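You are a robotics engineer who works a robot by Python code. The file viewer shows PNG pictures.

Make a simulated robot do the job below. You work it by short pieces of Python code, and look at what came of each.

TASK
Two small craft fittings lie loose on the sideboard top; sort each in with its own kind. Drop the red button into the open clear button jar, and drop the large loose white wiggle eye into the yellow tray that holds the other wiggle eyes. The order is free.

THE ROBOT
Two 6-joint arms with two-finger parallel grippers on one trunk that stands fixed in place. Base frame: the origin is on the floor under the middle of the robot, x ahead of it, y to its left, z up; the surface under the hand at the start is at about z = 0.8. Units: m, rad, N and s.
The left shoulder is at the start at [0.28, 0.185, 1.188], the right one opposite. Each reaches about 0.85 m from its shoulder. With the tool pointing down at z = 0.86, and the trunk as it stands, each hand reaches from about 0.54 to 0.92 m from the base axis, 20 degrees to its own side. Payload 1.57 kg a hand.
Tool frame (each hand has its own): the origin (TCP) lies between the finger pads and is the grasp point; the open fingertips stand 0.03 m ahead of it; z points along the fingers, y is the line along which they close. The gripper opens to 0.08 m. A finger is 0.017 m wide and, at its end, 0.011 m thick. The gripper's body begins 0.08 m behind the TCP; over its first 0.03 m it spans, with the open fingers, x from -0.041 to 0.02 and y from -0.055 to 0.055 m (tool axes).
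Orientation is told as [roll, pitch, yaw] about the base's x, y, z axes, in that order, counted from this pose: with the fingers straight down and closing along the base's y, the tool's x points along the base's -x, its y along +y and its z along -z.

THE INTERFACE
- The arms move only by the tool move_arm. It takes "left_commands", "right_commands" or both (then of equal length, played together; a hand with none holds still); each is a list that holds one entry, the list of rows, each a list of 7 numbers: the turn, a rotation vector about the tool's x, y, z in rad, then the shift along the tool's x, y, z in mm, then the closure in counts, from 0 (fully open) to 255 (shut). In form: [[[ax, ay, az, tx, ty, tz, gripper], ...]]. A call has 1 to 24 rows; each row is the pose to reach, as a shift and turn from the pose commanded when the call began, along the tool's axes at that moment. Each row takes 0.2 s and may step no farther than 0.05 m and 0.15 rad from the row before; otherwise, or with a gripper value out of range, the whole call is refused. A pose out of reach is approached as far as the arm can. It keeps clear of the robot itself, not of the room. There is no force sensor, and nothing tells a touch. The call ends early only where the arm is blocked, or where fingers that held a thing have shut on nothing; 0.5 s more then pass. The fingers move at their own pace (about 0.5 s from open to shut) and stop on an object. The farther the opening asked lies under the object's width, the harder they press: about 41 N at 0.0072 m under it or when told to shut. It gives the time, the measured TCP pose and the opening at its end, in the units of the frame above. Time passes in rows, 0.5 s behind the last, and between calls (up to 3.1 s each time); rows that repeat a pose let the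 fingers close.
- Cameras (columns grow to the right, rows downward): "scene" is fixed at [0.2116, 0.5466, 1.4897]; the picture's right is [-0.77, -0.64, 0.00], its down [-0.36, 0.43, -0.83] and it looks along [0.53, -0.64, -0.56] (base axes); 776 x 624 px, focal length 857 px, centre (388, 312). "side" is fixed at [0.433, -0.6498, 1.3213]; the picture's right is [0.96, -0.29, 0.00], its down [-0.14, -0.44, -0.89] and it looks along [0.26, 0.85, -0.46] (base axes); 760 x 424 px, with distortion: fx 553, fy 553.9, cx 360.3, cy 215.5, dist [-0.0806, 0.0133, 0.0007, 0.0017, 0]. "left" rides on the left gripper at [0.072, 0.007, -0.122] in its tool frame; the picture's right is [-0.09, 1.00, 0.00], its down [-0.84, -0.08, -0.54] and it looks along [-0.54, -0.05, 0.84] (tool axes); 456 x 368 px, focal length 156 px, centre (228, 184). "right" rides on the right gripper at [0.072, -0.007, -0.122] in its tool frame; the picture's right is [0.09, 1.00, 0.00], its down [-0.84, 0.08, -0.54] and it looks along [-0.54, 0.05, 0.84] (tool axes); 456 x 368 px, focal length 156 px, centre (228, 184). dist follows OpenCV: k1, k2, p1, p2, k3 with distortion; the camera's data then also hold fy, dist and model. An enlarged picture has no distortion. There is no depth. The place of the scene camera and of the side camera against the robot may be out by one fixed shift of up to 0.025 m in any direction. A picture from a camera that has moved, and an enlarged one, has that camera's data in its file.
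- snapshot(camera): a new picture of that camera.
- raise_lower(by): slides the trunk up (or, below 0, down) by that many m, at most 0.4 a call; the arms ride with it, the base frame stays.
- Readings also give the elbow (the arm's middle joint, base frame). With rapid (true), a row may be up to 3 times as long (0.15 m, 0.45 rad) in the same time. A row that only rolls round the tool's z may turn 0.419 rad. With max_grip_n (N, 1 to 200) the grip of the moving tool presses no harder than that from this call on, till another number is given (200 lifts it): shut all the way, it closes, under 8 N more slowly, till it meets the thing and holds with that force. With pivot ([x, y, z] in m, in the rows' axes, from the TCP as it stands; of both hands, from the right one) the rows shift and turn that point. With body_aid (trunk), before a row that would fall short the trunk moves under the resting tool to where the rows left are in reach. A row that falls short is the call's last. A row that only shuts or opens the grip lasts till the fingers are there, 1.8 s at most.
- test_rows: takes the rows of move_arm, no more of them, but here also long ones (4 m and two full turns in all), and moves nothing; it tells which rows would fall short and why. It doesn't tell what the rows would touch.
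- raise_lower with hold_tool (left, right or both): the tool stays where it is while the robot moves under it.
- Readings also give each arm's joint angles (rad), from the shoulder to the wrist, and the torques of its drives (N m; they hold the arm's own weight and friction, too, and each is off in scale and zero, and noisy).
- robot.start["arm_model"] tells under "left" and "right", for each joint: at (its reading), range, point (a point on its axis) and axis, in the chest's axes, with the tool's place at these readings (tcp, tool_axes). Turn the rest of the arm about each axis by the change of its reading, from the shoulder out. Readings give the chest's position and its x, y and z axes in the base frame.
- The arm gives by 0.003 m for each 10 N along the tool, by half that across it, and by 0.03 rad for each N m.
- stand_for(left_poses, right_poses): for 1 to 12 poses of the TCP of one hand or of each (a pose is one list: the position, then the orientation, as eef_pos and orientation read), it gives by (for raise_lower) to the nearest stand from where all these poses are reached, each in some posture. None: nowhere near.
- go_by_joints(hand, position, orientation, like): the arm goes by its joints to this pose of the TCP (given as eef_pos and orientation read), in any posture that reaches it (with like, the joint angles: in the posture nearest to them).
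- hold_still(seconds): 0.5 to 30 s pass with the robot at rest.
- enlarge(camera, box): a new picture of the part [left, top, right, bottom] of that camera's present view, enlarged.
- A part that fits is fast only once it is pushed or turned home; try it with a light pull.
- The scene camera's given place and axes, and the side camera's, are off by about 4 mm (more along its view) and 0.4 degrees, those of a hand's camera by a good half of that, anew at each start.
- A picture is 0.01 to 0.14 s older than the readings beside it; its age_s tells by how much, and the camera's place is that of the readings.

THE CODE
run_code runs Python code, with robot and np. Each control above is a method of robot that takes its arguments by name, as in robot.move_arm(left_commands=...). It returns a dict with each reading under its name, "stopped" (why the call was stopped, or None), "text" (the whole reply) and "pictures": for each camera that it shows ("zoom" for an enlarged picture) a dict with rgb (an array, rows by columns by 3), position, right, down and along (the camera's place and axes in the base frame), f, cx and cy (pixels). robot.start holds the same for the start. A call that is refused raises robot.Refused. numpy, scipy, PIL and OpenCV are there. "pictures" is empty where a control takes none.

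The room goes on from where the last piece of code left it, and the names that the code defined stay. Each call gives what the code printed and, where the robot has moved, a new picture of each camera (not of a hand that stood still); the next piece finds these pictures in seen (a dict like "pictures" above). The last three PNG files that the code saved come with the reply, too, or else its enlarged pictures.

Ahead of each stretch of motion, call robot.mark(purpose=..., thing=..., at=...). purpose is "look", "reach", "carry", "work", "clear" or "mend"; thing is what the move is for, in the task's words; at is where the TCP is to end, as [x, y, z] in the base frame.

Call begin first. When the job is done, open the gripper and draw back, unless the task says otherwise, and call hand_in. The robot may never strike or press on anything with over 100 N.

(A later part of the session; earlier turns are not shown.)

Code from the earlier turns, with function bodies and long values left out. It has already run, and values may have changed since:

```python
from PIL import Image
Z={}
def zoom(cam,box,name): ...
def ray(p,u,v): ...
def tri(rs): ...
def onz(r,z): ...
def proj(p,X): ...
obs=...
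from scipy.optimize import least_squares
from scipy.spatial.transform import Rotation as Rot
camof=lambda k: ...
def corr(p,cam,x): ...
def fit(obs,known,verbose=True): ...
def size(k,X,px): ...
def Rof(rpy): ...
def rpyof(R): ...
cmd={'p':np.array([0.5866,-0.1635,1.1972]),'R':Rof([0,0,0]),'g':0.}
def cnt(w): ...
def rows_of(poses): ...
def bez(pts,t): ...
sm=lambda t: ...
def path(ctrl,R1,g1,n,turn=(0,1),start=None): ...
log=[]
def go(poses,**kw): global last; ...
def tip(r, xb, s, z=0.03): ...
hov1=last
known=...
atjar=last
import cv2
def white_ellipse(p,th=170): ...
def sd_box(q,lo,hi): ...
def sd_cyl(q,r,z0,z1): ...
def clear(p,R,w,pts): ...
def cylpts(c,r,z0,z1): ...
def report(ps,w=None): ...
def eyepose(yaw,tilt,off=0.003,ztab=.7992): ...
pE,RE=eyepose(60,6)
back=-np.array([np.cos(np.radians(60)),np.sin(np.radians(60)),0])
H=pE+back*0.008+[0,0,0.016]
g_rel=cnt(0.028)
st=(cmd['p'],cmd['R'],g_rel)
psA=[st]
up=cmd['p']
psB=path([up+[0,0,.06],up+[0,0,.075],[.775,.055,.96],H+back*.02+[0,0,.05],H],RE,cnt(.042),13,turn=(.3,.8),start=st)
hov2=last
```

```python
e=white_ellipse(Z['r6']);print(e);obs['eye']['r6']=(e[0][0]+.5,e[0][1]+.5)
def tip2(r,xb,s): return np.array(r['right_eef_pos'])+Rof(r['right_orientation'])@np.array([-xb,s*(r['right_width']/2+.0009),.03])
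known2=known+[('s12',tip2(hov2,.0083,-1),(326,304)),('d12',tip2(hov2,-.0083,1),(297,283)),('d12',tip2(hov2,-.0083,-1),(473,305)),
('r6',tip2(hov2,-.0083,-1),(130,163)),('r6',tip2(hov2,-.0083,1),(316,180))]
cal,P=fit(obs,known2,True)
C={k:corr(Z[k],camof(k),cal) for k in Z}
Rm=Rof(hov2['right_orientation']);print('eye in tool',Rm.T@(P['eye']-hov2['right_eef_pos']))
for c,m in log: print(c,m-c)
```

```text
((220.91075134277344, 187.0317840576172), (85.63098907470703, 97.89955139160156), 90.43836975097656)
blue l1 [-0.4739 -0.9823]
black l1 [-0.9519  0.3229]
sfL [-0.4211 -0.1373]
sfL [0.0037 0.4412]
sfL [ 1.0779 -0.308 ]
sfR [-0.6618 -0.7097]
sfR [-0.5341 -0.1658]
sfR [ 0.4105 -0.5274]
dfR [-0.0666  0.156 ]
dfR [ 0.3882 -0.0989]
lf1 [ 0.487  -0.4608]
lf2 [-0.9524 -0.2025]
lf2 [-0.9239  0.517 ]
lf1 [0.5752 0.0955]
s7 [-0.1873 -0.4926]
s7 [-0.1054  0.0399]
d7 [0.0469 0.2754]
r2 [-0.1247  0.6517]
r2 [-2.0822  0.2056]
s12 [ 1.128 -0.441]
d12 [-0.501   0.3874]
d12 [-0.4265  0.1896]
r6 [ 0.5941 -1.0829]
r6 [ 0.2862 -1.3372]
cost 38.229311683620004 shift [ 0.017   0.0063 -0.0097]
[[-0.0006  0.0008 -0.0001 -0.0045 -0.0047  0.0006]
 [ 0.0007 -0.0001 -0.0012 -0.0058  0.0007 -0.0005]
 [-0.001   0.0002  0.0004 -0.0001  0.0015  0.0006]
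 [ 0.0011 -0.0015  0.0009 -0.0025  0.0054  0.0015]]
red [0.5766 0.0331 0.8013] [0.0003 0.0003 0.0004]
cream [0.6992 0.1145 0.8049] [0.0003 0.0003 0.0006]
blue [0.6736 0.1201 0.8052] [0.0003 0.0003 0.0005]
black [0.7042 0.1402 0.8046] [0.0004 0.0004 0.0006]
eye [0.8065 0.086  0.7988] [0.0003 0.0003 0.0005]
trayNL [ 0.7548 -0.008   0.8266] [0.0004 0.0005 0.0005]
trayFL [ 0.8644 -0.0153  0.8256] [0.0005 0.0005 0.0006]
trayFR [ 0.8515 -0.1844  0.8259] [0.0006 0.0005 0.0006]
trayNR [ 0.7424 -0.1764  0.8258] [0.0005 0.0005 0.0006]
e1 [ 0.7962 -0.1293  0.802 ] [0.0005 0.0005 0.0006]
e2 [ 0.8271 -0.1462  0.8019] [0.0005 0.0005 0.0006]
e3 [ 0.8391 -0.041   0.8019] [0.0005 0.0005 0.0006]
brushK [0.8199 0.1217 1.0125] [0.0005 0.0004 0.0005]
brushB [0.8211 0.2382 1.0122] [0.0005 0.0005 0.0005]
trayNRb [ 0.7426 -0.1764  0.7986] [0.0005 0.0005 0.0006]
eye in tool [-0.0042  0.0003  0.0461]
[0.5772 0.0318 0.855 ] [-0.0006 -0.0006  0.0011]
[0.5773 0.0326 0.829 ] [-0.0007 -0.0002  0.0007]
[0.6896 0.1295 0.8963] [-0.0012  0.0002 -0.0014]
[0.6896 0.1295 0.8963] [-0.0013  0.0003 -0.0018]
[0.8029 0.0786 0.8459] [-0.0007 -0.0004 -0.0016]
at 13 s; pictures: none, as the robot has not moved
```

```python
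E=P['eye']
pE,RE=eyepose(60,6)
pG=np.array([pE[0]+.0007,pE[1]+.0004,0.8303])
go(path([pG+[0,0,.006],pG],RE,cnt(.034),4))
zoom('right',[188,130,268,195],'r7')
zoom('side',[408,240,458,272],'d13')
zoom('scene',[230,400,300,465],'s13')
```

```text
stopped None | cmd [0.8071 0.0863 0.8303] [ 0.     -0.1047  1.0472]
  t 14.2
  right_eef_pos [0.8062, 0.0865, 0.8301]
  right_orientation [-0.001, -0.102, 1.047]
  right_width 0.0347
  right_joint angles [-0.454, 1.372, 0.0, 0.911, 0.082, 0.773, -0.651]
  right_joint torques [-0.47, -19.26, 0.24, -4.65, 0.12, -0.3, 0.1]
  right_elbow [0.5759, -0.0416, 1.2159]
  chest position [0.2793, 0.0003, 1.1881]
r7 (368, 456, 3) {'position': array([0.7693, 0.009 , 0.9447]), 'right': array([-0.9072,  0.4207, -0.0097]), 'down': array([0.3233, 0.7115, 0.6239]), 'along': array([ 0.2694,  0.5629, -0.7814]), 'f': 885.4, 'cx': 228.0, 'cy': 305.7, 'age_s': 0.04}
d13 (422, 760, 3) {'position': array([ 0.433 , -0.6498,  1.3213]), 'right': array([ 0.9563, -0.2923,  0.    ]), 'down': array([-0.1357, -0.4439, -0.8858]), 'along': array([ 0.2589,  0.8471, -0.4641]), 'f': 7258.7, 'cx': -576.1, 'cy': -320.9, 'age_s': 0.104}
s13 (624, 776, 3) {'position': array([0.2116, 0.5466, 1.4897]), 'right': array([-0.7703, -0.6376,  0.    ]), 'down': array([-0.359 ,  0.4337, -0.8264]), 'along': array([ 0.527 , -0.6366, -0.563 ]), 'f': 8229.2, 'cx': 1568.8, 'cy': -844.8, 'age_s': 0.094}
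at 14 s; pictures: scene, right, side, r7.png, d13.png, s13.png
```

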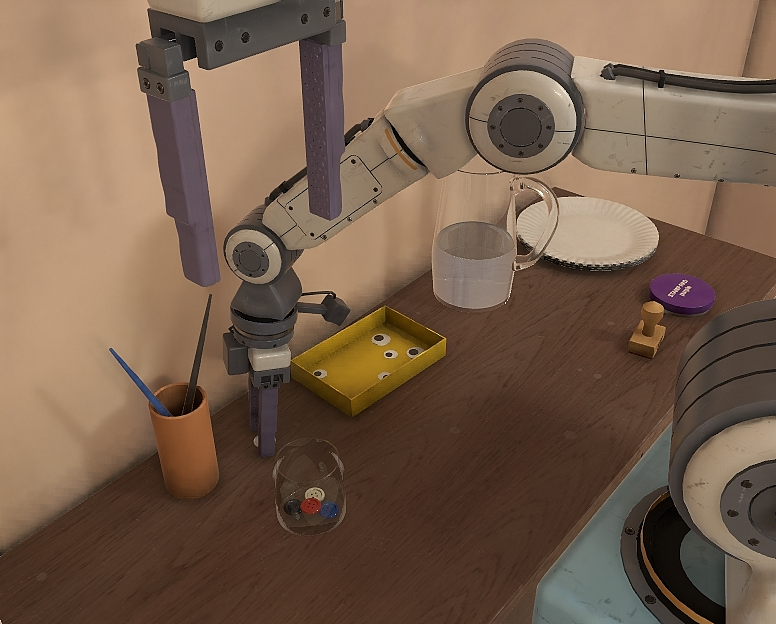

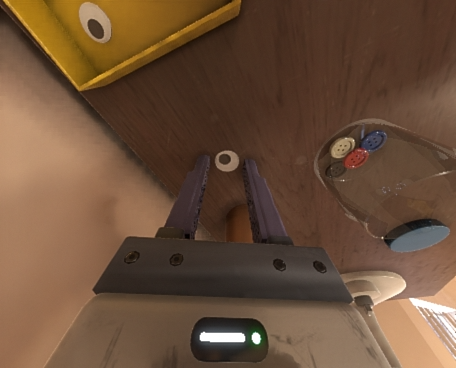

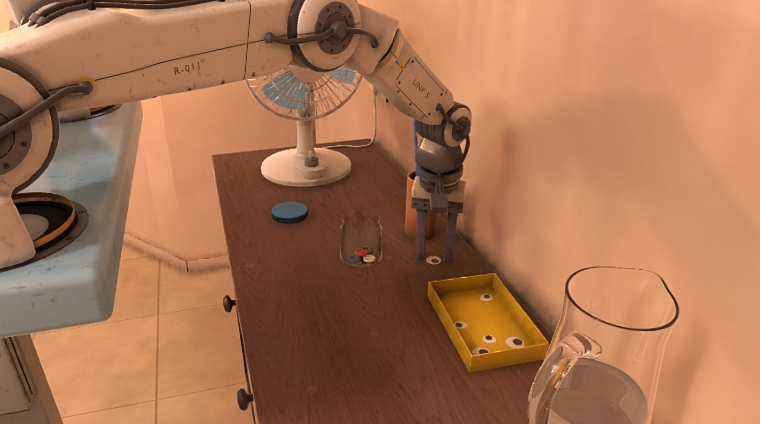

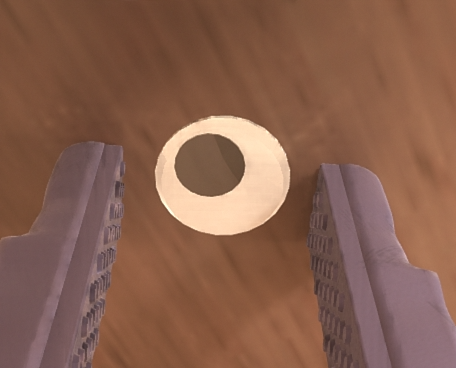

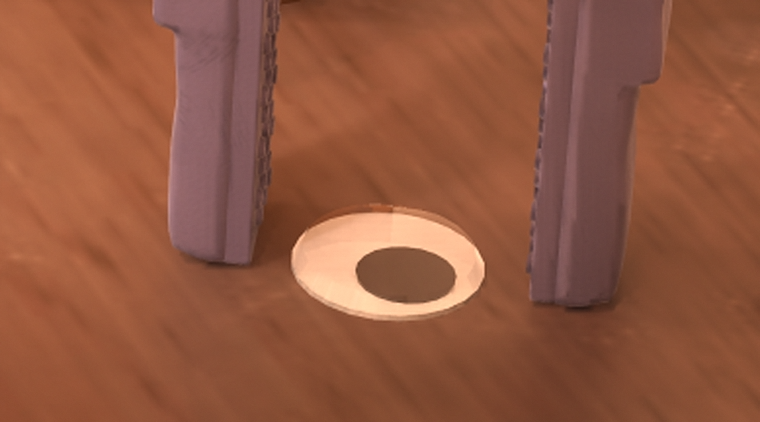

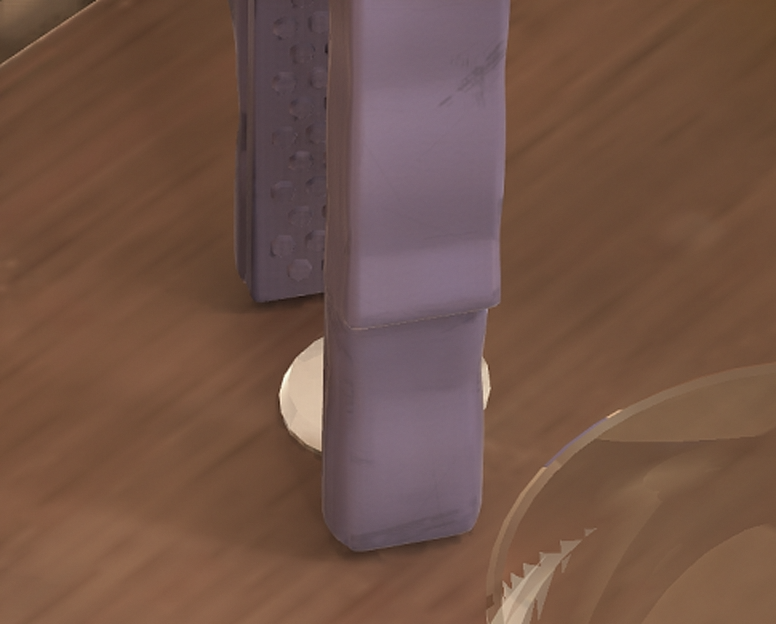

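```python
low=last
C={k:corr(Z[k],camof(k),cal) for k in Z}
pairs=[('s12','s13',tip2(hov2,.0083,-1),(326,304),(254,305)),('d12','d13',tip2(hov2,-.0083,1),(297,283),(251,266)),('d12','d13',tip2(hov2,-.0083,-1),(473,305),(531,303))]
f=lambda d:np.concatenate([(proj(C[b],X+d)-ub)/C[b]['f']-(proj(C[a],X)-ua)/C[a]['f'] for a,b,X,ua,ub in pairs])*1e3
s=least_squares(f,np.zeros(3),x_scale=.001);print('moved',s.x,s.fun,'commanded',log[-1][0]-log[-2][0])
e=white_ellipse(Z['r7'],160);print(e)
ey=tri([ray(C['r7'],e[0][0]+.5,e[0][1]+.5),ray(C['d13'],388,264)])
a=tri([ray(C['r7'],321,163),ray(C['d13'],251,266)]);b=tri([ray(C['r7'],123,145),ray(C['d13'],531,303)])
print(ey,a,b)
print('low corners rel eye',(a[0]+b[0])/2-ey[0], RE.T@((a[0]+b[0])/2-ey[0]))
```

```text
moved [ 0.004   0.0077 -0.0155] [-1.1535 -1.1562 -3.617   0.2542  2.4907  0.8266] commanded [ 0.0042  0.0076 -0.0156]
((222.3330841064453, 175.1674346923828), (117.75678253173828, 133.74989318847656), 89.08724212646484)
(array([0.8049, 0.0841, 0.8004]), [0.0004, 0.0004]) (array([0.7875, 0.0889, 0.8005]), [0.0006, 0.0006]) (array([0.8192, 0.0712, 0.7995]), [0.0007, 0.0007])
low corners rel eye [-0.0016 -0.004  -0.0004] [ 0.0043 -0.0007 -0.    ]
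at 14 s; pictures: none, as the robot has not moved
```

```python
pG2=pG+[0.0004,0,-0.0012]
go([(pG2,RE,cnt(.030)),(pG2,RE,255)],max_grip_n=6)
zoom('right',[188,130,268,195],'r8')
zoom('side',[408,240,458,272],'d14')
zoom('scene',[230,400,300,465],'s14')
```

```text
stopped None | cmd [0.8075 0.0863 0.8291] [ 0.     -0.1047  1.0472]
  t 15.4
  right_eef_pos [0.8072, 0.0866, 0.8308]
  right_orientation [0.0, -0.102, 1.047]
  right_width 0.0218
  right_joint angles [-0.454, 1.374, 0.0, 0.904, 0.084, 0.782, -0.649]
  right_joint torques [1.15, -16.08, 0.27, -4.32, -0.29, -0.37, 0.01]
  right_elbow [0.5759, -0.0416, 1.2159]
  chest position [0.2791, 0.0004, 1.1882]
r8 (368, 456, 3) {'position': array([0.7709, 0.009 , 0.9457]), 'right': array([-0.9082,  0.4184, -0.0087]), 'down': array([0.3221, 0.712 , 0.6239]), 'along': array([ 0.2672,  0.5638, -0.7815]), 'f': 885.4, 'cx': 228.0, 'cy': 305.7, 'age_s': 0.024}
d14 (422, 760, 3) {'position': array([ 0.433 , -0.6498,  1.3213]), 'right': array([ 0.9563, -0.2923,  0.    ]), 'down': array([-0.1357, -0.4439, -0.8858]), 'along': array([ 0.2589,  0.8471, -0.4641]), 'f': 7258.7, 'cx': -576.1, 'cy': -320.9, 'age_s': 0.088}
s14 (624, 776, 3) {'position': array([0.2116, 0.5466, 1.4897]), 'right': array([-0.7703, -0.6376,  0.    ]), 'down': array([-0.359 ,  0.4337, -0.8264]), 'along': array([ 0.527 , -0.6366, -0.563 ]), 'f': 8229.2, 'cx': 1568.8, 'cy': -844.8, 'age_s': 0.078}
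at 15 s; pictures: scene, right, side, r8.png, d14.png, s14.png
```

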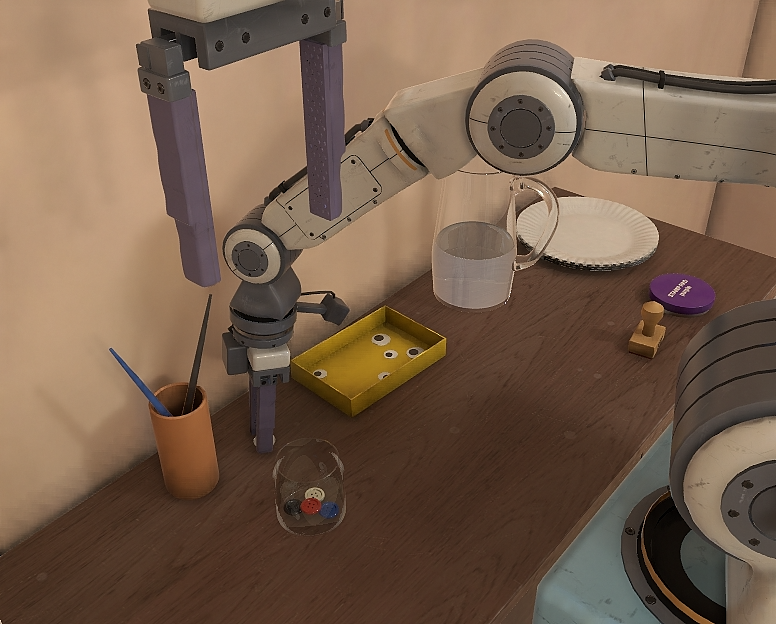

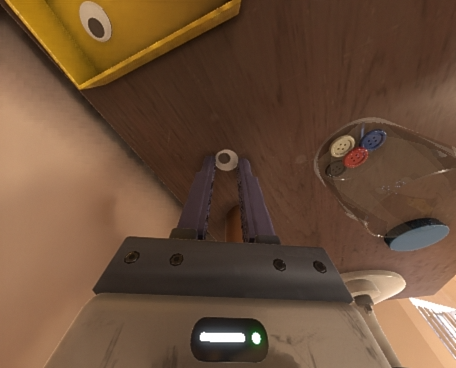

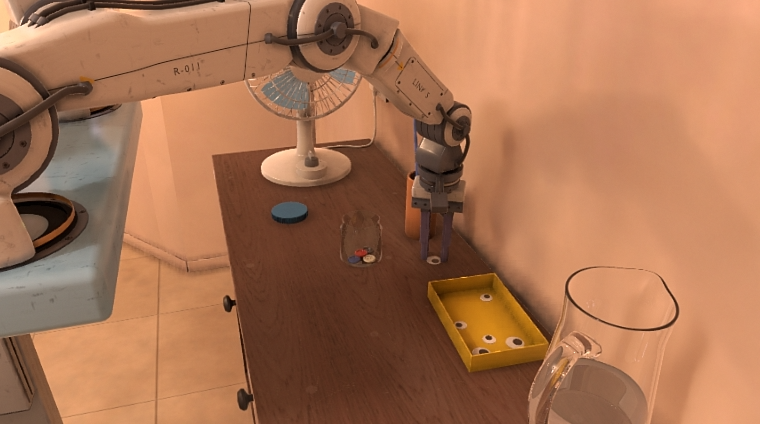

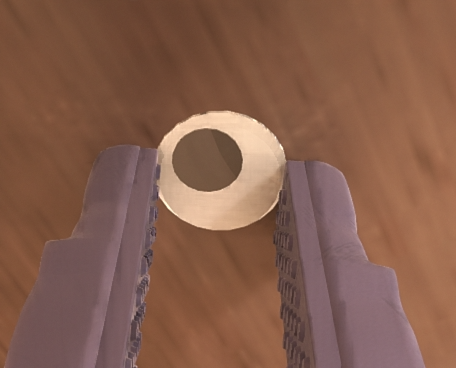

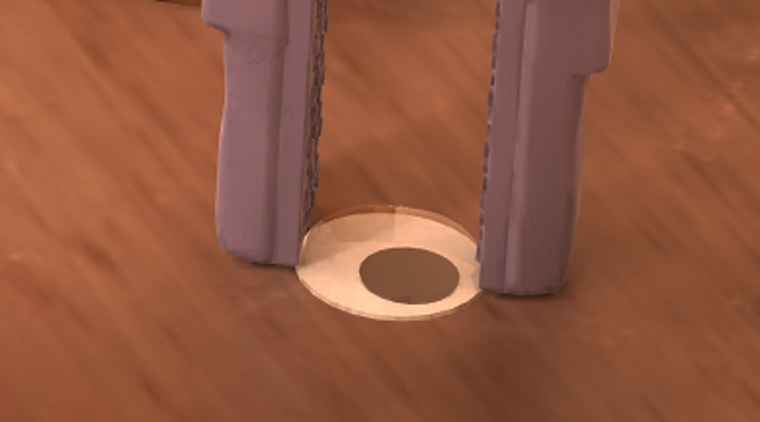

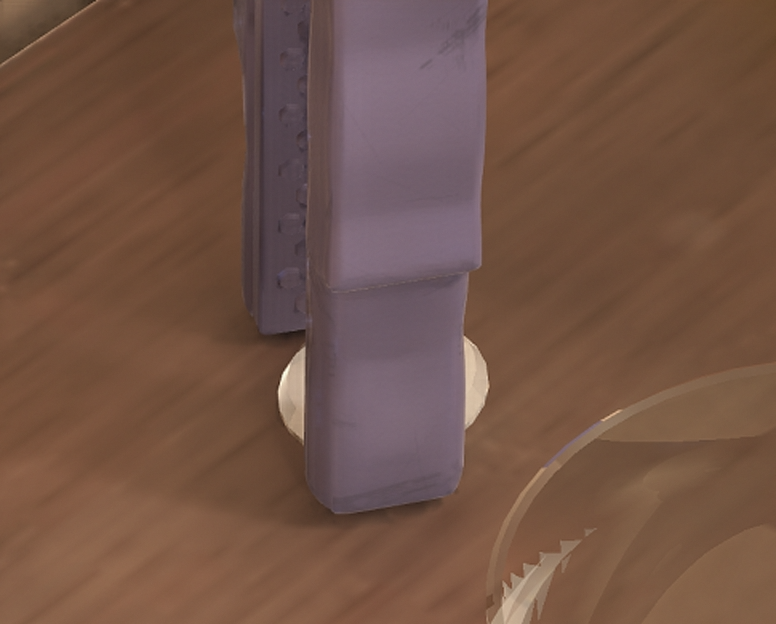

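```python
T=[P[k] for k in('trayNL','trayFL','trayFR','trayNR')]
print('tray centre',np.mean(T,0))
drop=np.array([0.800,-0.068])
pD=np.array([*(drop+(pG2[:2]-E[:2])),0.8303+0.010])
robot.mark(purpose='carry',thing='large loose white wiggle eye',at=[float(v) for v in pD])
L1=pG2+back*.006+[0,0,.018]
go(path([pG2+[0,0,.008],L1],RE,255,4))
zoom('right',[188,130,268,195],'r9')
zoom('side',[403,230,463,272],'d15')
zoom('scene',[225,390,305,465],'s15')
```

```text
tray centre [ 0.8033 -0.096   0.826 ]
stopped stopped in row 4 (right hand): the held thing left the tool; the commanded pose is now the measured one | cmd [0.8045 0.0811 0.8471] [ 0.     -0.1047  1.0472]
  t 16.7
  right_eef_pos [0.8054, 0.0814, 0.8461]
  right_orientation [0.0, -0.102, 1.047]
  right_width 0.0089
  right_joint angles [-0.447, 1.316, 0.0, 0.977, 0.086, 0.766, -0.658]
  right_joint torques [0.09, -20.34, 0.23, -4.74, -0.03, -0.09, 0.11]
  right_elbow [0.5745, -0.0435, 1.2368]
  chest position [0.2794, 0.0003, 1.1881]
r9 (368, 456, 3) {'position': array([0.7673, 0.0047, 0.9602]), 'right': array([-0.9076,  0.4196, -0.0054]), 'down': array([0.3251, 0.711 , 0.6234]), 'along': array([ 0.2655,  0.5641, -0.7819]), 'f': 885.4, 'cx': 228.0, 'cy': 305.7, 'age_s': 0.035}
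d15 (422, 760, 3) {'position': array([ 0.433 , -0.6498,  1.3213]), 'right': array([ 0.9563, -0.2923,  0.    ]), 'down': array([-0.1357, -0.4439, -0.8858]), 'along': array([ 0.2589,  0.8471, -0.4641]), 'f': 5536.3, 'cx': -349.3, 'cy': -144.8, 'age_s': 0.099}
s15 (624, 776, 3) {'position': array([0.2116, 0.5466, 1.4897]), 'right': array([-0.7703, -0.6376,  0.    ]), 'down': array([-0.359 ,  0.4337, -0.8264]), 'along': array([ 0.527 , -0.6366, -0.563 ]), 'f': 7132.0, 'cx': 1411.4, 'cy': -649.0, 'age_s': 0.089}
at 17 s; pictures: scene, right, side, r9.png, d15.png, s15.png
```

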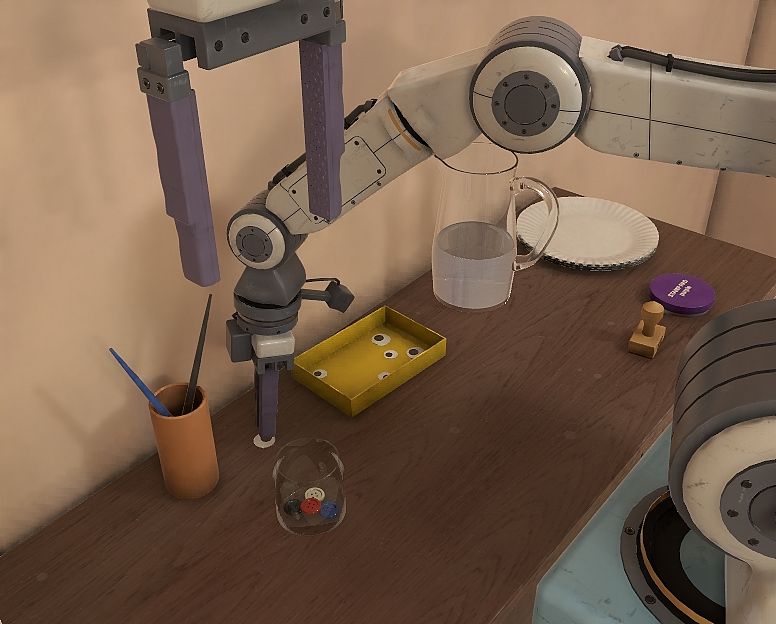

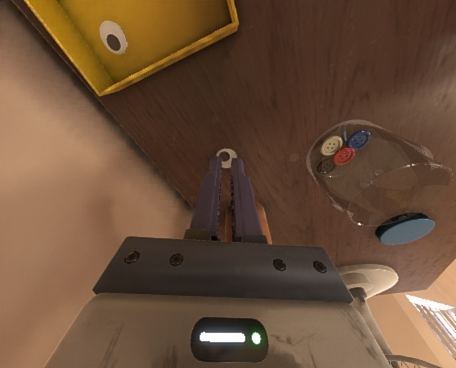

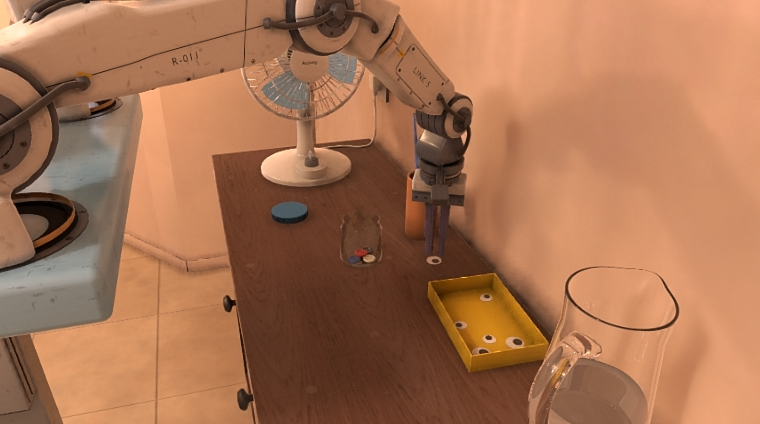

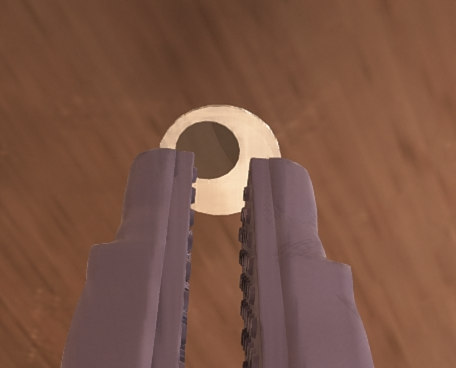

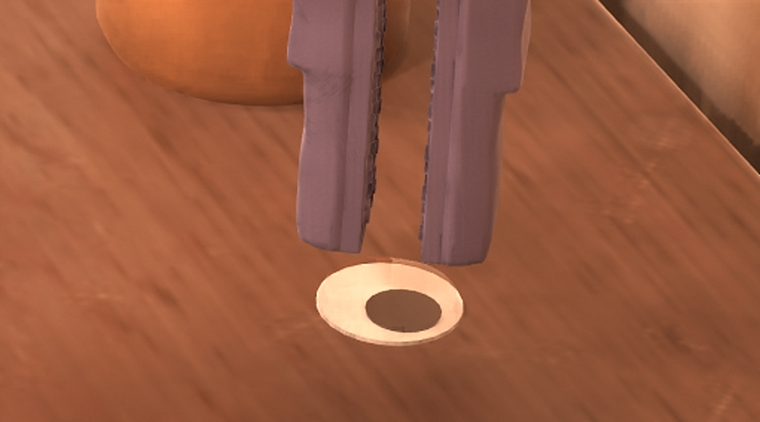

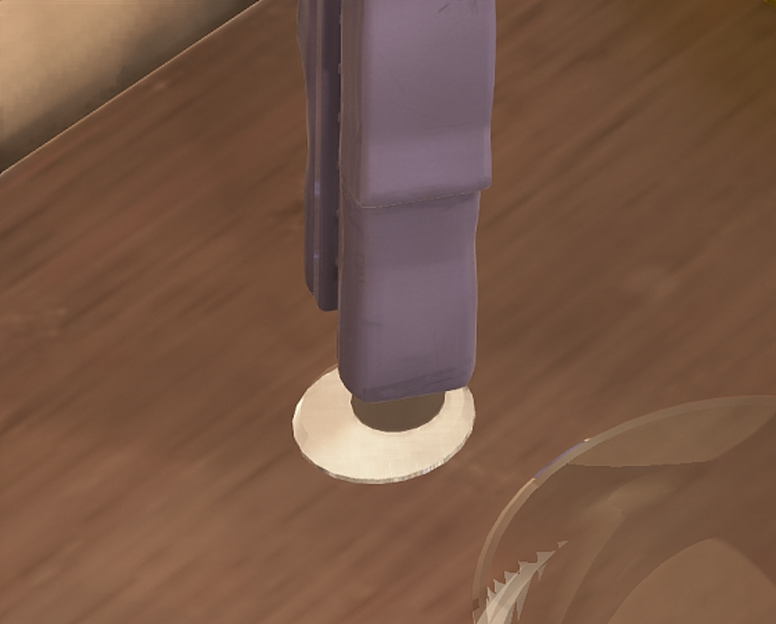

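```python
slip=last
cmd['p']=np.array(last['right_eef_pos']);cmd['R']=Rof([0,-0.103,1.047])
p=zoom('scene',[180,210,330,400],'s16')
C={k:corr(Z[k],camof(k),cal) for k in Z}
im=p['rgb'].copy();Rm=Rof(last['right_orientation']);pm=np.array(last['right_eef_pos'])
for z in(-.11,-.125,-.14,-.155,-.17,-.185,-.2,-.225):
    pts=np.array([proj(C['s16'],pm+Rm@[.035*np.cos(a),.035*np.sin(a),z]) for a in np.linspace(0,6.283,50)]).astype(np.int32)
    cv2.polylines(im,[pts],False,(0,255,0) if z!=-.185 else (255,0,0),1)
Image.fromarray(im).save('ov.png')
def boost(k,box,s):
    a=Image.fromarray(Z[k]['rgb']).crop(box);a=a.resize((a.width*s,a.height*s),Image.BICUBIC);return a
boost('d13',(270,185,510,335),4).save('b1.png')
boost('s15',(280,350,490,500),4).save('b2.png')
```

```text
s16 (624, 776, 3) {'position': array([0.2116, 0.5466, 1.4897]), 'right': array([-0.7703, -0.6376,  0.    ]), 'down': array([-0.359 ,  0.4337, -0.8264]), 'along': array([ 0.527 , -0.6366, -0.563 ]), 'f': 2815.3, 'cx': 824.8, 'cy': 335.0, 'age_s': 0.089}
at 17 s; pictures: ov.png, b1.png, b2.png
```

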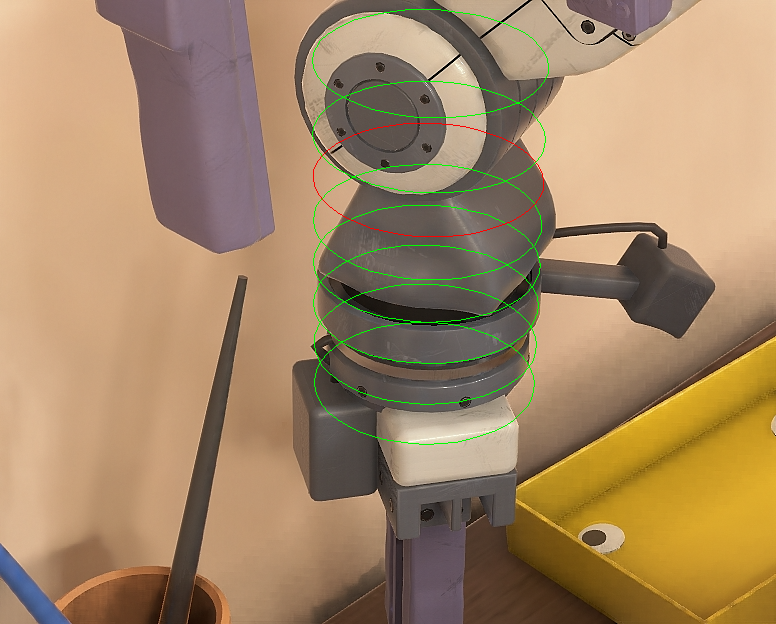

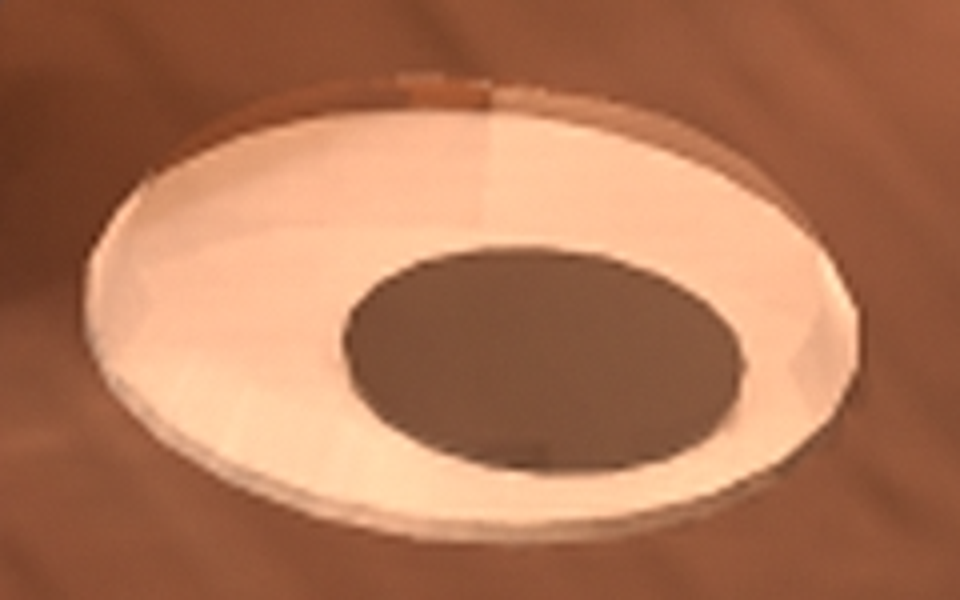

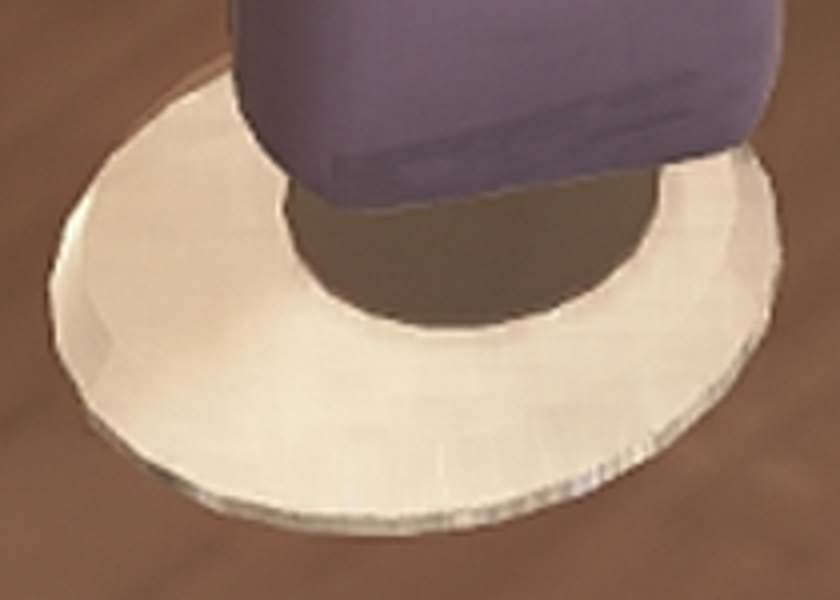

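```python
e=white_ellipse(Z['d15'],165);e6=white_ellipse(Z['d6'])
dE=onz(ray(C['d15'],e[0][0]+.5,e[0][1]+.5),.7988)-onz(ray(C['d6'],e6[0][0]+.5,e6[0][1]+.5),.7988);print('eye shifted',dE)
E=P['eye']+dE
RV=Rof([0,0,np.radians(60)])
pV=np.array([E[0],E[1],0.8282])+back*0.004
ps=path([pV+back*.004+[0,0,.014],pV],RV,cnt(.032),7,turn=(0,.9))
ps=[(p,R,cnt(.032)) for p,R,g in ps]
report(ps)
t=robot.test_rows(right_commands=[rows_of(ps)])['text'];print(t)
if 'every row' in t:
    robot.mark(purpose='mend',thing='large loose white wiggle eye',at=[float(v) for v in pV])
    go(ps)
    zoom('scene',[180,210,330,400],'s17')
    zoom('right',[188,130,268,195],'r10')
    zoom('side',[408,240,458,272],'d16')
```

```text
eye shifted [ 0.0003 -0.0006  0.    ]
[0.805  0.0809 0.8453] {'brush': 0.021, 'cup': 0.03, 'jar': 0.057, 'wall': 0.026, 'tray': 0.073}
[0.8043 0.0802 0.8429] {'brush': 0.019, 'cup': 0.028, 'jar': 0.057, 'wall': 0.026, 'tray': 0.071}
[0.8039 0.0801 0.8393] {'brush': 0.016, 'cup': 0.026, 'jar': 0.054, 'wall': 0.026, 'tray': 0.07}
[0.804  0.0805 0.8353] {'brush': 0.012, 'cup': 0.024, 'jar': 0.051, 'wall': 0.025, 'tray': 0.07}
[0.8044 0.0811 0.8318] {'brush': 0.007, 'cup': 0.022, 'jar': 0.049, 'wall': 0.024, 'tray': 0.07}
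[0.8047 0.0817 0.8292] {'brush': 0.005, 'cup': 0.02, 'jar': 0.048, 'wall': 0.023, 'tray': 0.071}
[0.8048 0.0819 0.8282] {'brush': 0.005, 'cup': 0.02, 'jar': 0.047, 'wall': 0.023, 'tray': 0.071}
every row is in reach
stopped None | cmd [0.8048 0.0819 0.8282] [0.     0.     1.0472]
  t 18.6
  right_eef_pos [0.8044, 0.0805, 0.8311]
  right_orientation [0.0, 0.002, 1.047]
  right_width 0.0315
  right_joint angles [-0.469, 1.44, 0.0, 0.75, -0.002, 0.953, -0.576]
  right_joint torques [-1.18, -17.9, 0.15, -5.32, 0.22, -0.51, 0.1]
  right_elbow [0.5764, -0.0374, 1.197]
  chest position [0.2792, 0.0002, 1.1883]
s17 (624, 776, 3) {'position': array([0.2116, 0.5466, 1.4897]), 'right': array([-0.7703, -0.6376,  0.    ]), 'down': array([-0.359 ,  0.4337, -0.8264]), 'along': array([ 0.527 , -0.6366, -0.563 ]), 'f': 2815.3, 'cx': 824.8, 'cy': 335.0, 'age_s': 0.091}
r10 (368, 456, 3) {'position': array([0.774 , 0.0146, 0.9517]), 'right': array([-0.9075,  0.4201,  0.0007]), 'down': array([0.3539, 0.7636, 0.5401]), 'along': array([ 0.2263,  0.4904, -0.8416]), 'f': 885.4, 'cx': 228.0, 'cy': 305.7, 'age_s': 0.036}
d16 (422, 760, 3) {'position': array([ 0.433 , -0.6498,  1.3213]), 'right': array([ 0.9563, -0.2923,  0.    ]), 'down': array([-0.1357, -0.4439, -0.8858]), 'along': array([ 0.2589,  0.8471, -0.4641]), 'f': 7258.7, 'cx': -576.1, 'cy': -320.9, 'age_s': 0.1}
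at 19 s; pictures: scene, right, side, s17.png, r10.png, d16.png
```

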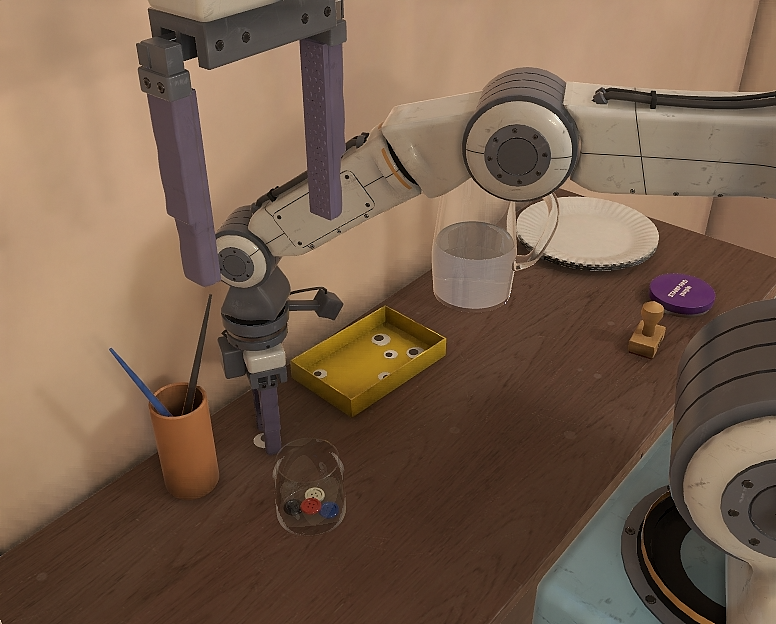

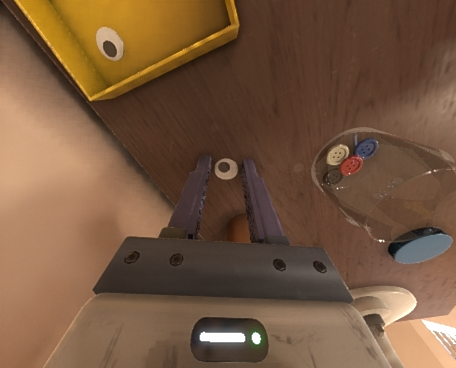

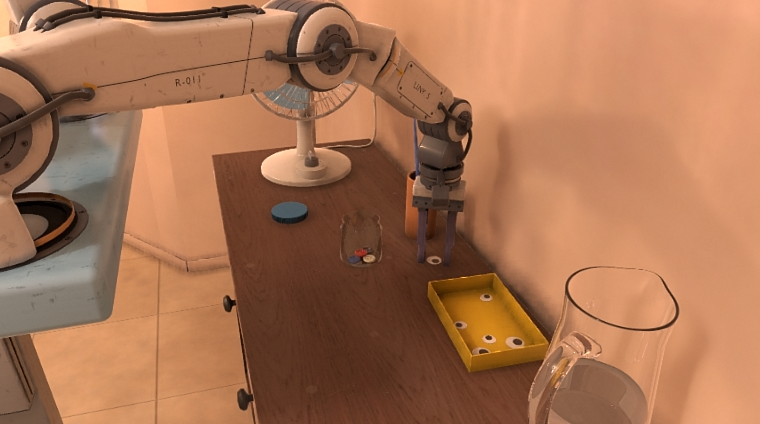

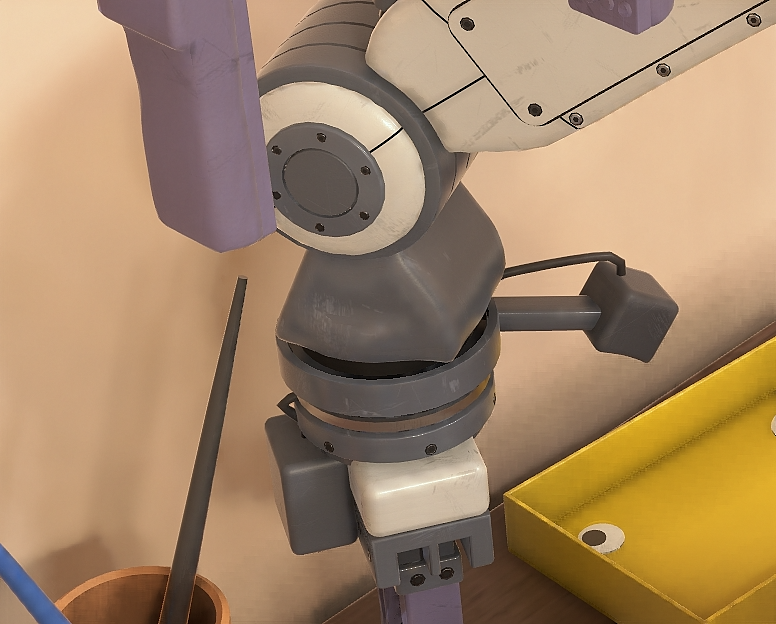

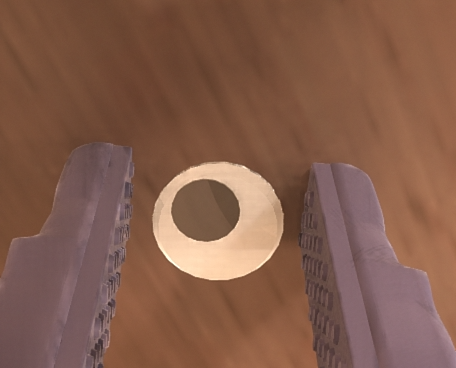

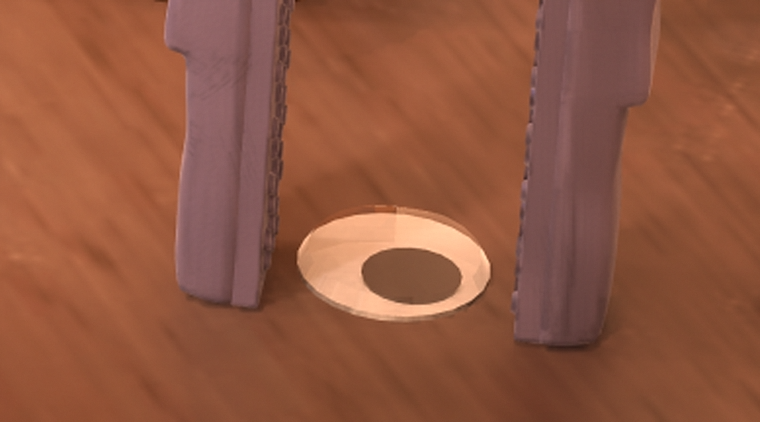

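```python
flat=last
zoom('scene',[230,400,300,465],'s18')
zoom('side',[408,240,458,272],'d17')
zoom('right',[200,145,256,190],'r11')
C={k:corr(Z[k],camof(k),cal) for k in Z}
e=white_ellipse(Z['r10'],150);print(e)
ey=tri([ray(C['r10'],e[0][0]+.5,e[0][1]+.5),ray(C['d16'],393.5,265)])
a=tri([ray(C['r10'],312,162.5),ray(C['d16'],259,308)]);b=tri([ray(C['r10'],132,146),ray(C['d16'],514,342)])
print(ey,a,b)
print('corners rel eye',(a[0]+b[0])/2-ey[0], RV.T@((a[0]+b[0])/2-ey[0]))
am=robot.start['arm_model']['right']
def fk(r):
    q=np.array(r['right_joint angles'])-am['at'];p=np.array(am['tcp']);R=np.array(am['tool_axes']).T
    for i in range(6,-1,-1):
        Q=Rot.from_rotvec(np.array(am['axis'][i])*q[i]).as_matrix();p=Q@(p-am['point'][i])+am['point'][i];R=Q@R
    return p+[.2794,.0003,1.1881],rpyof(R)
for r in(hov1,atjar,hov2,low,slip,flat): print(fk(r),r['right_eef_pos'],r['right_joint torques'][1])
```

```text
s18 (624, 776, 3) {'position': array([0.2116, 0.5466, 1.4897]), 'right': array([-0.7703, -0.6376,  0.    ]), 'down': array([-0.359 ,  0.4337, -0.8264]), 'along': array([ 0.527 , -0.6366, -0.563 ]), 'f': 8229.2, 'cx': 1568.8, 'cy': -844.8, 'age_s': 0.091}
d17 (422, 760, 3) {'position': array([ 0.433 , -0.6498,  1.3213]), 'right': array([ 0.9563, -0.2923,  0.    ]), 'down': array([-0.1357, -0.4439, -0.8858]), 'along': array([ 0.2589,  0.8471, -0.4641]), 'f': 7258.7, 'cx': -576.1, 'cy': -320.9, 'age_s': 0.1}
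r11 (368, 456, 3) {'position': array([0.774 , 0.0146, 0.9517]), 'right': array([-0.9075,  0.4201,  0.0007]), 'down': array([0.3539, 0.7636, 0.5401]), 'along': array([ 0.2263,  0.4904, -0.8416]), 'f': 1273.4, 'cx': 228.0, 'cy': 318.4, 'age_s': 0.036}
((216.99758911132812, 221.0337677001953), (117.3529052734375, 127.99259185791016), 90.8995590209961)
(array([0.8064, 0.0848, 0.7995]), [0.0001, 0.0001]) (array([0.7857, 0.0812, 0.7991]), [0.0003, 0.0003]) (array([0.8143, 0.0647, 0.7986]), [0.0002, 0.0002])
corners rel eye [-0.0064 -0.0119 -0.0007] [ 0.0135 -0.0004  0.0007]
(array([0.5764, 0.0322, 0.8562]), array([-0.0032,  0.0006, -0.0003])) [0.5766, 0.0312, 0.8561] -14.16
(array([0.6887, 0.1308, 0.896 ]), array([ 0.0013, -0.0015,  0.6054])) [0.6884, 0.1297, 0.8949] -17.5
(array([0.8014, 0.079 , 0.8454]), array([ 0.0004, -0.1039,  1.0465])) [0.8022, 0.0782, 0.8443] -19.11
(array([0.8061, 0.0867, 0.8309]), array([-0.0014, -0.1043,  1.0487])) [0.8062, 0.0865, 0.8301] -19.26
(array([0.8037, 0.0816, 0.8468]), array([ 0.0017, -0.1033,  1.0453])) [0.8054, 0.0814, 0.8461] -20.34
(array([0.804 , 0.0807, 0.8306]), array([-0.0007,  0.0021,  1.0461])) [0.8044, 0.0805, 0.8311] -17.9
at 19 s; pictures: s18.png, d17.png, r11.png
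```

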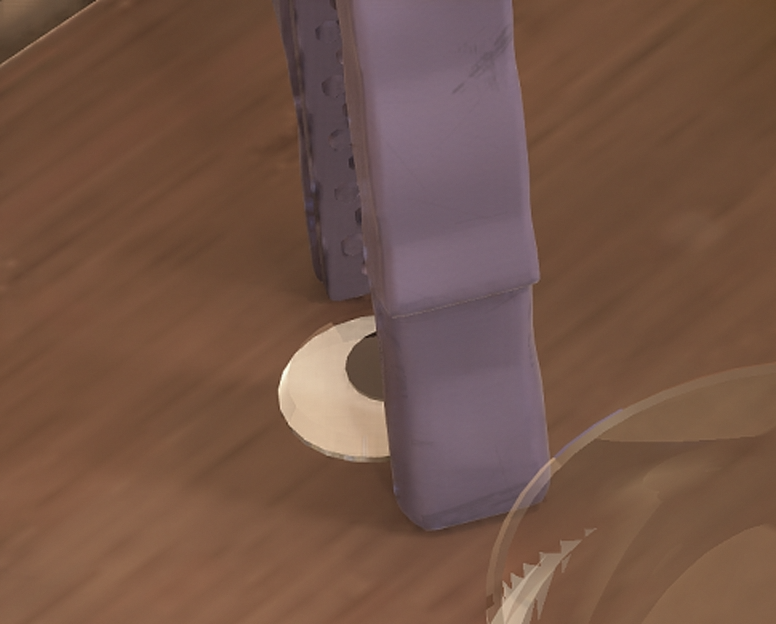

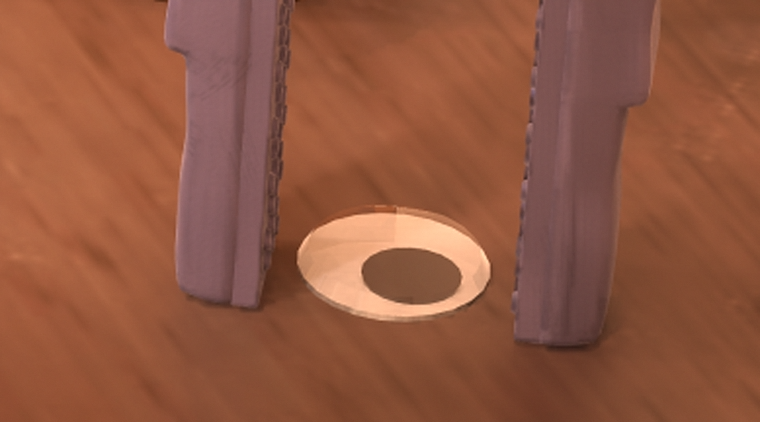

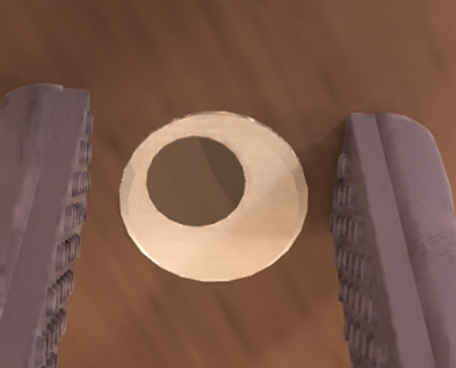

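```python
pV2=pV-back*0.0025
go([(pV-back*0.0015,RV,cnt(.032)),(pV2,RV,cnt(.032)),(pV2,RV,255)],max_grip_n=4)
zoom('scene',[180,210,330,400],'s19')
zoom('right',[200,145,256,190],'r12')
zoom('side',[408,240,458,272],'d18')
```

```text
stopped None | cmd [0.8061 0.0841 0.8282] [0.     0.     1.0472]
  t 20.2
  right_eef_pos [0.8055, 0.0849, 0.8306]
  right_orientation [0.001, 0.001, 1.048]
  right_width 0.0234
  right_joint angles [-0.473, 1.454, 0.0, 0.721, 0.0, 0.967, -0.576]
  right_joint torques [0.13, -17.44, 0.24, -3.74, -0.12, -0.11, 0.06]
  right_elbow [0.5748, -0.0364, 1.1926]
  chest position [0.2792, 0.0004, 1.1881]
s19 (624, 776, 3) {'position': array([0.2116, 0.5466, 1.4897]), 'right': array([-0.7703, -0.6376,  0.    ]), 'down': array([-0.359 ,  0.4337, -0.8264]), 'along': array([ 0.527 , -0.6366, -0.563 ]), 'f': 2815.3, 'cx': 824.8, 'cy': 335.0, 'age_s': 0.082}
r12 (368, 456, 3) {'position': array([0.7746, 0.0173, 0.9519]), 'right': array([-0.9086,  0.4175, -0.    ]), 'down': array([0.3508, 0.7635, 0.5422]), 'along': array([ 0.2263,  0.4926, -0.8403]), 'f': 1273.4, 'cx': 228.0, 'cy': 318.4, 'age_s': 0.027}
d18 (422, 760, 3) {'position': array([ 0.433 , -0.6498,  1.3213]), 'right': array([ 0.9563, -0.2923,  0.    ]), 'down': array([-0.1357, -0.4439, -0.8858]), 'along': array([ 0.2589,  0.8471, -0.4641]), 'f': 7258.7, 'cx': -576.1, 'cy': -320.9, 'age_s': 0.091}
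at 20 s; pictures: scene, right, side, s19.png, r12.png, d18.png
```

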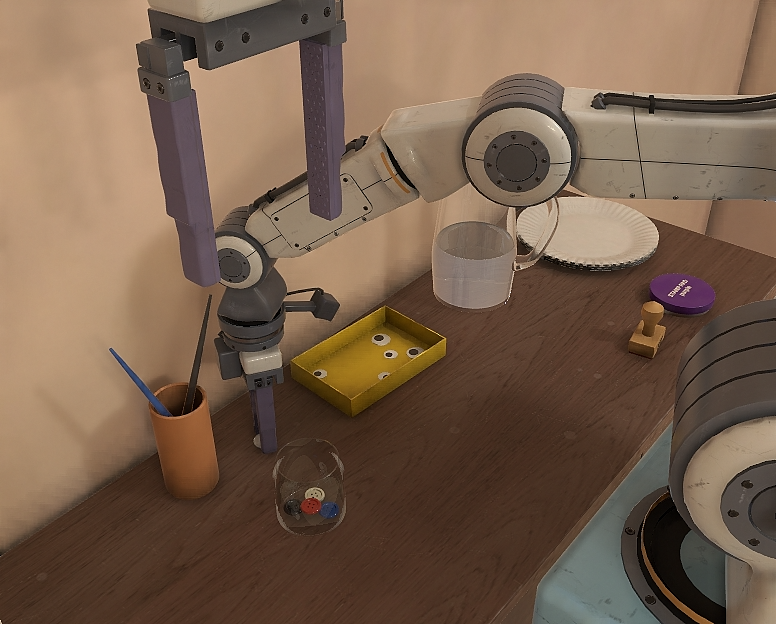

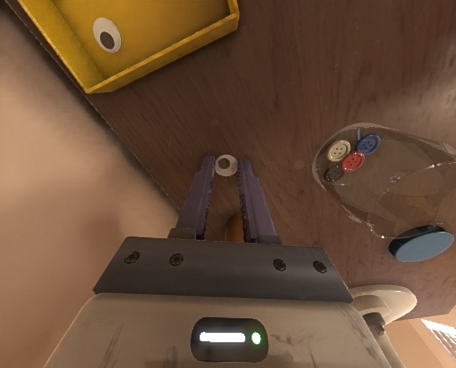

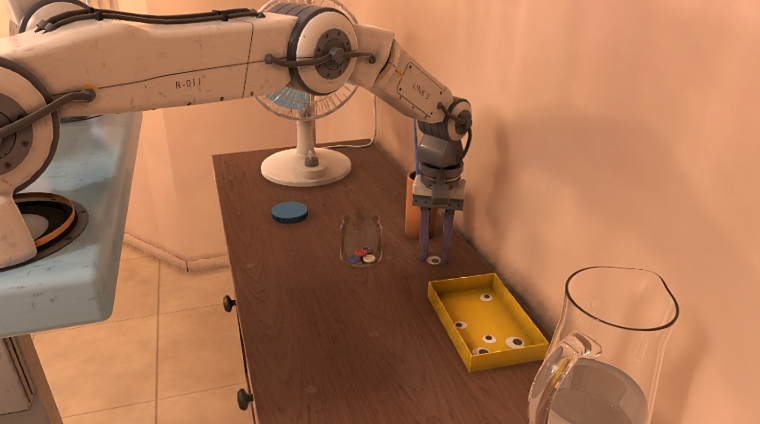

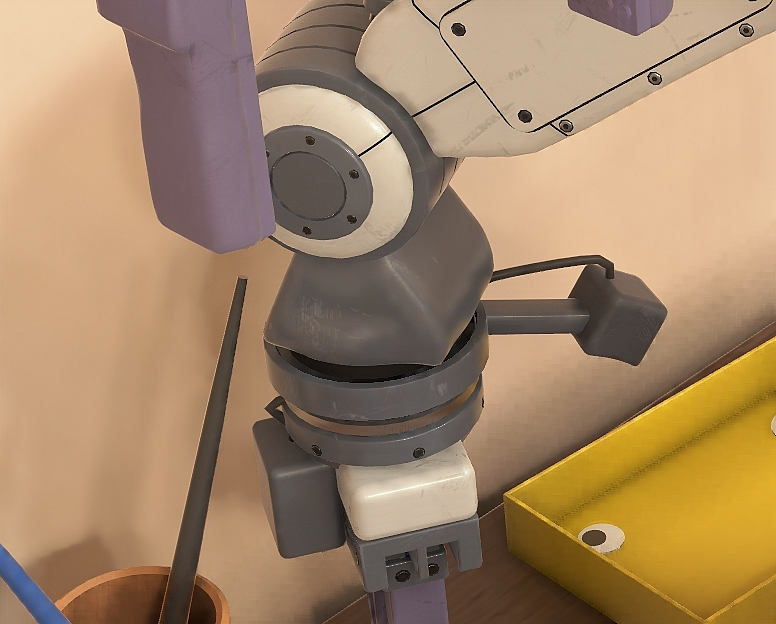

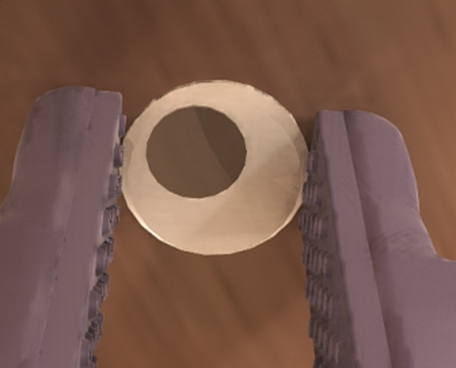

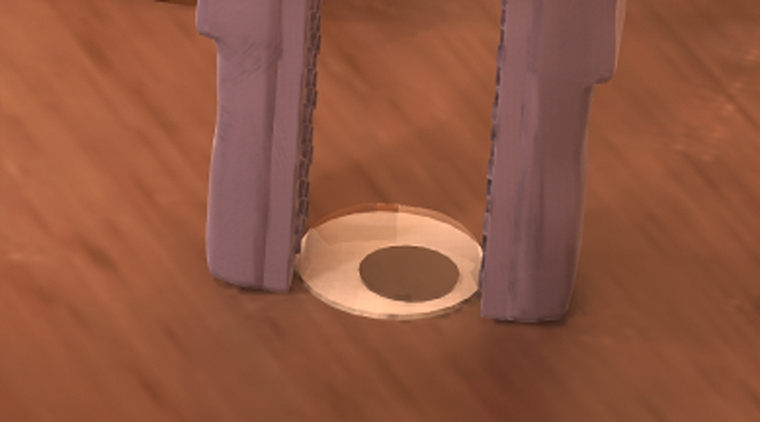

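```python
pD=np.array([0.799,-0.070,0.842])
robot.mark(purpose='carry',thing='large loose white wiggle eye',at=[float(v) for v in pD])
L1=pV2+back*.010+[0,0,.016]
go(path([pV2+[0,0,.010],L1],RV,255,5))
zoom('right',[200,145,256,190],'r13')
zoom('side',[403,230,463,272],'d19')
zoom('scene',[225,390,305,465],'s20')
```

```text
stopped stopped in row 5 (right hand): the held thing left the tool; the commanded pose is now the measured one | cmd [0.8011 0.0754 0.8442] [0.     0.     1.0472]
  t 21.5
  right_eef_pos [0.7998, 0.0758, 0.8442]
  right_orientation [0.001, 0.003, 1.048]
  right_width 0.0132
  right_joint angles [-0.466, 1.375, 0.0, 0.848, 0.0, 0.92, -0.581]
  right_joint torques [0.58, -20.17, 0.21, -4.91, -0.07, -0.09, 0.03]
  right_elbow [0.5748, -0.0374, 1.2162]
  chest position [0.2794, 0.0004, 1.1881]
r13 (368, 456, 3) {'position': array([0.7703, 0.0092, 0.9657]), 'right': array([-0.9084,  0.4182, -0.001 ]), 'down': array([0.3514, 0.7645, 0.5404]), 'along': array([ 0.2267,  0.4906, -0.8414]), 'f': 1273.4, 'cx': 228.0, 'cy': 318.4, 'age_s': 0.042}
d19 (422, 760, 3) {'position': array([ 0.433 , -0.6498,  1.3213]), 'right': array([ 0.9563, -0.2923,  0.    ]), 'down': array([-0.1357, -0.4439, -0.8858]), 'along': array([ 0.2589,  0.8471, -0.4641]), 'f': 5536.3, 'cx': -349.3, 'cy': -144.8, 'age_s': 0.106}
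s20 (624, 776, 3) {'position': array([0.2116, 0.5466, 1.4897]), 'right': array([-0.7703, -0.6376,  0.    ]), 'down': array([-0.359 ,  0.4337, -0.8264]), 'along': array([ 0.527 , -0.6366, -0.563 ]), 'f': 7132.0, 'cx': 1411.4, 'cy': -649.0, 'age_s': 0.096}
at 22 s; pictures: scene, right, side, r13.png, d19.png, s20.png
```

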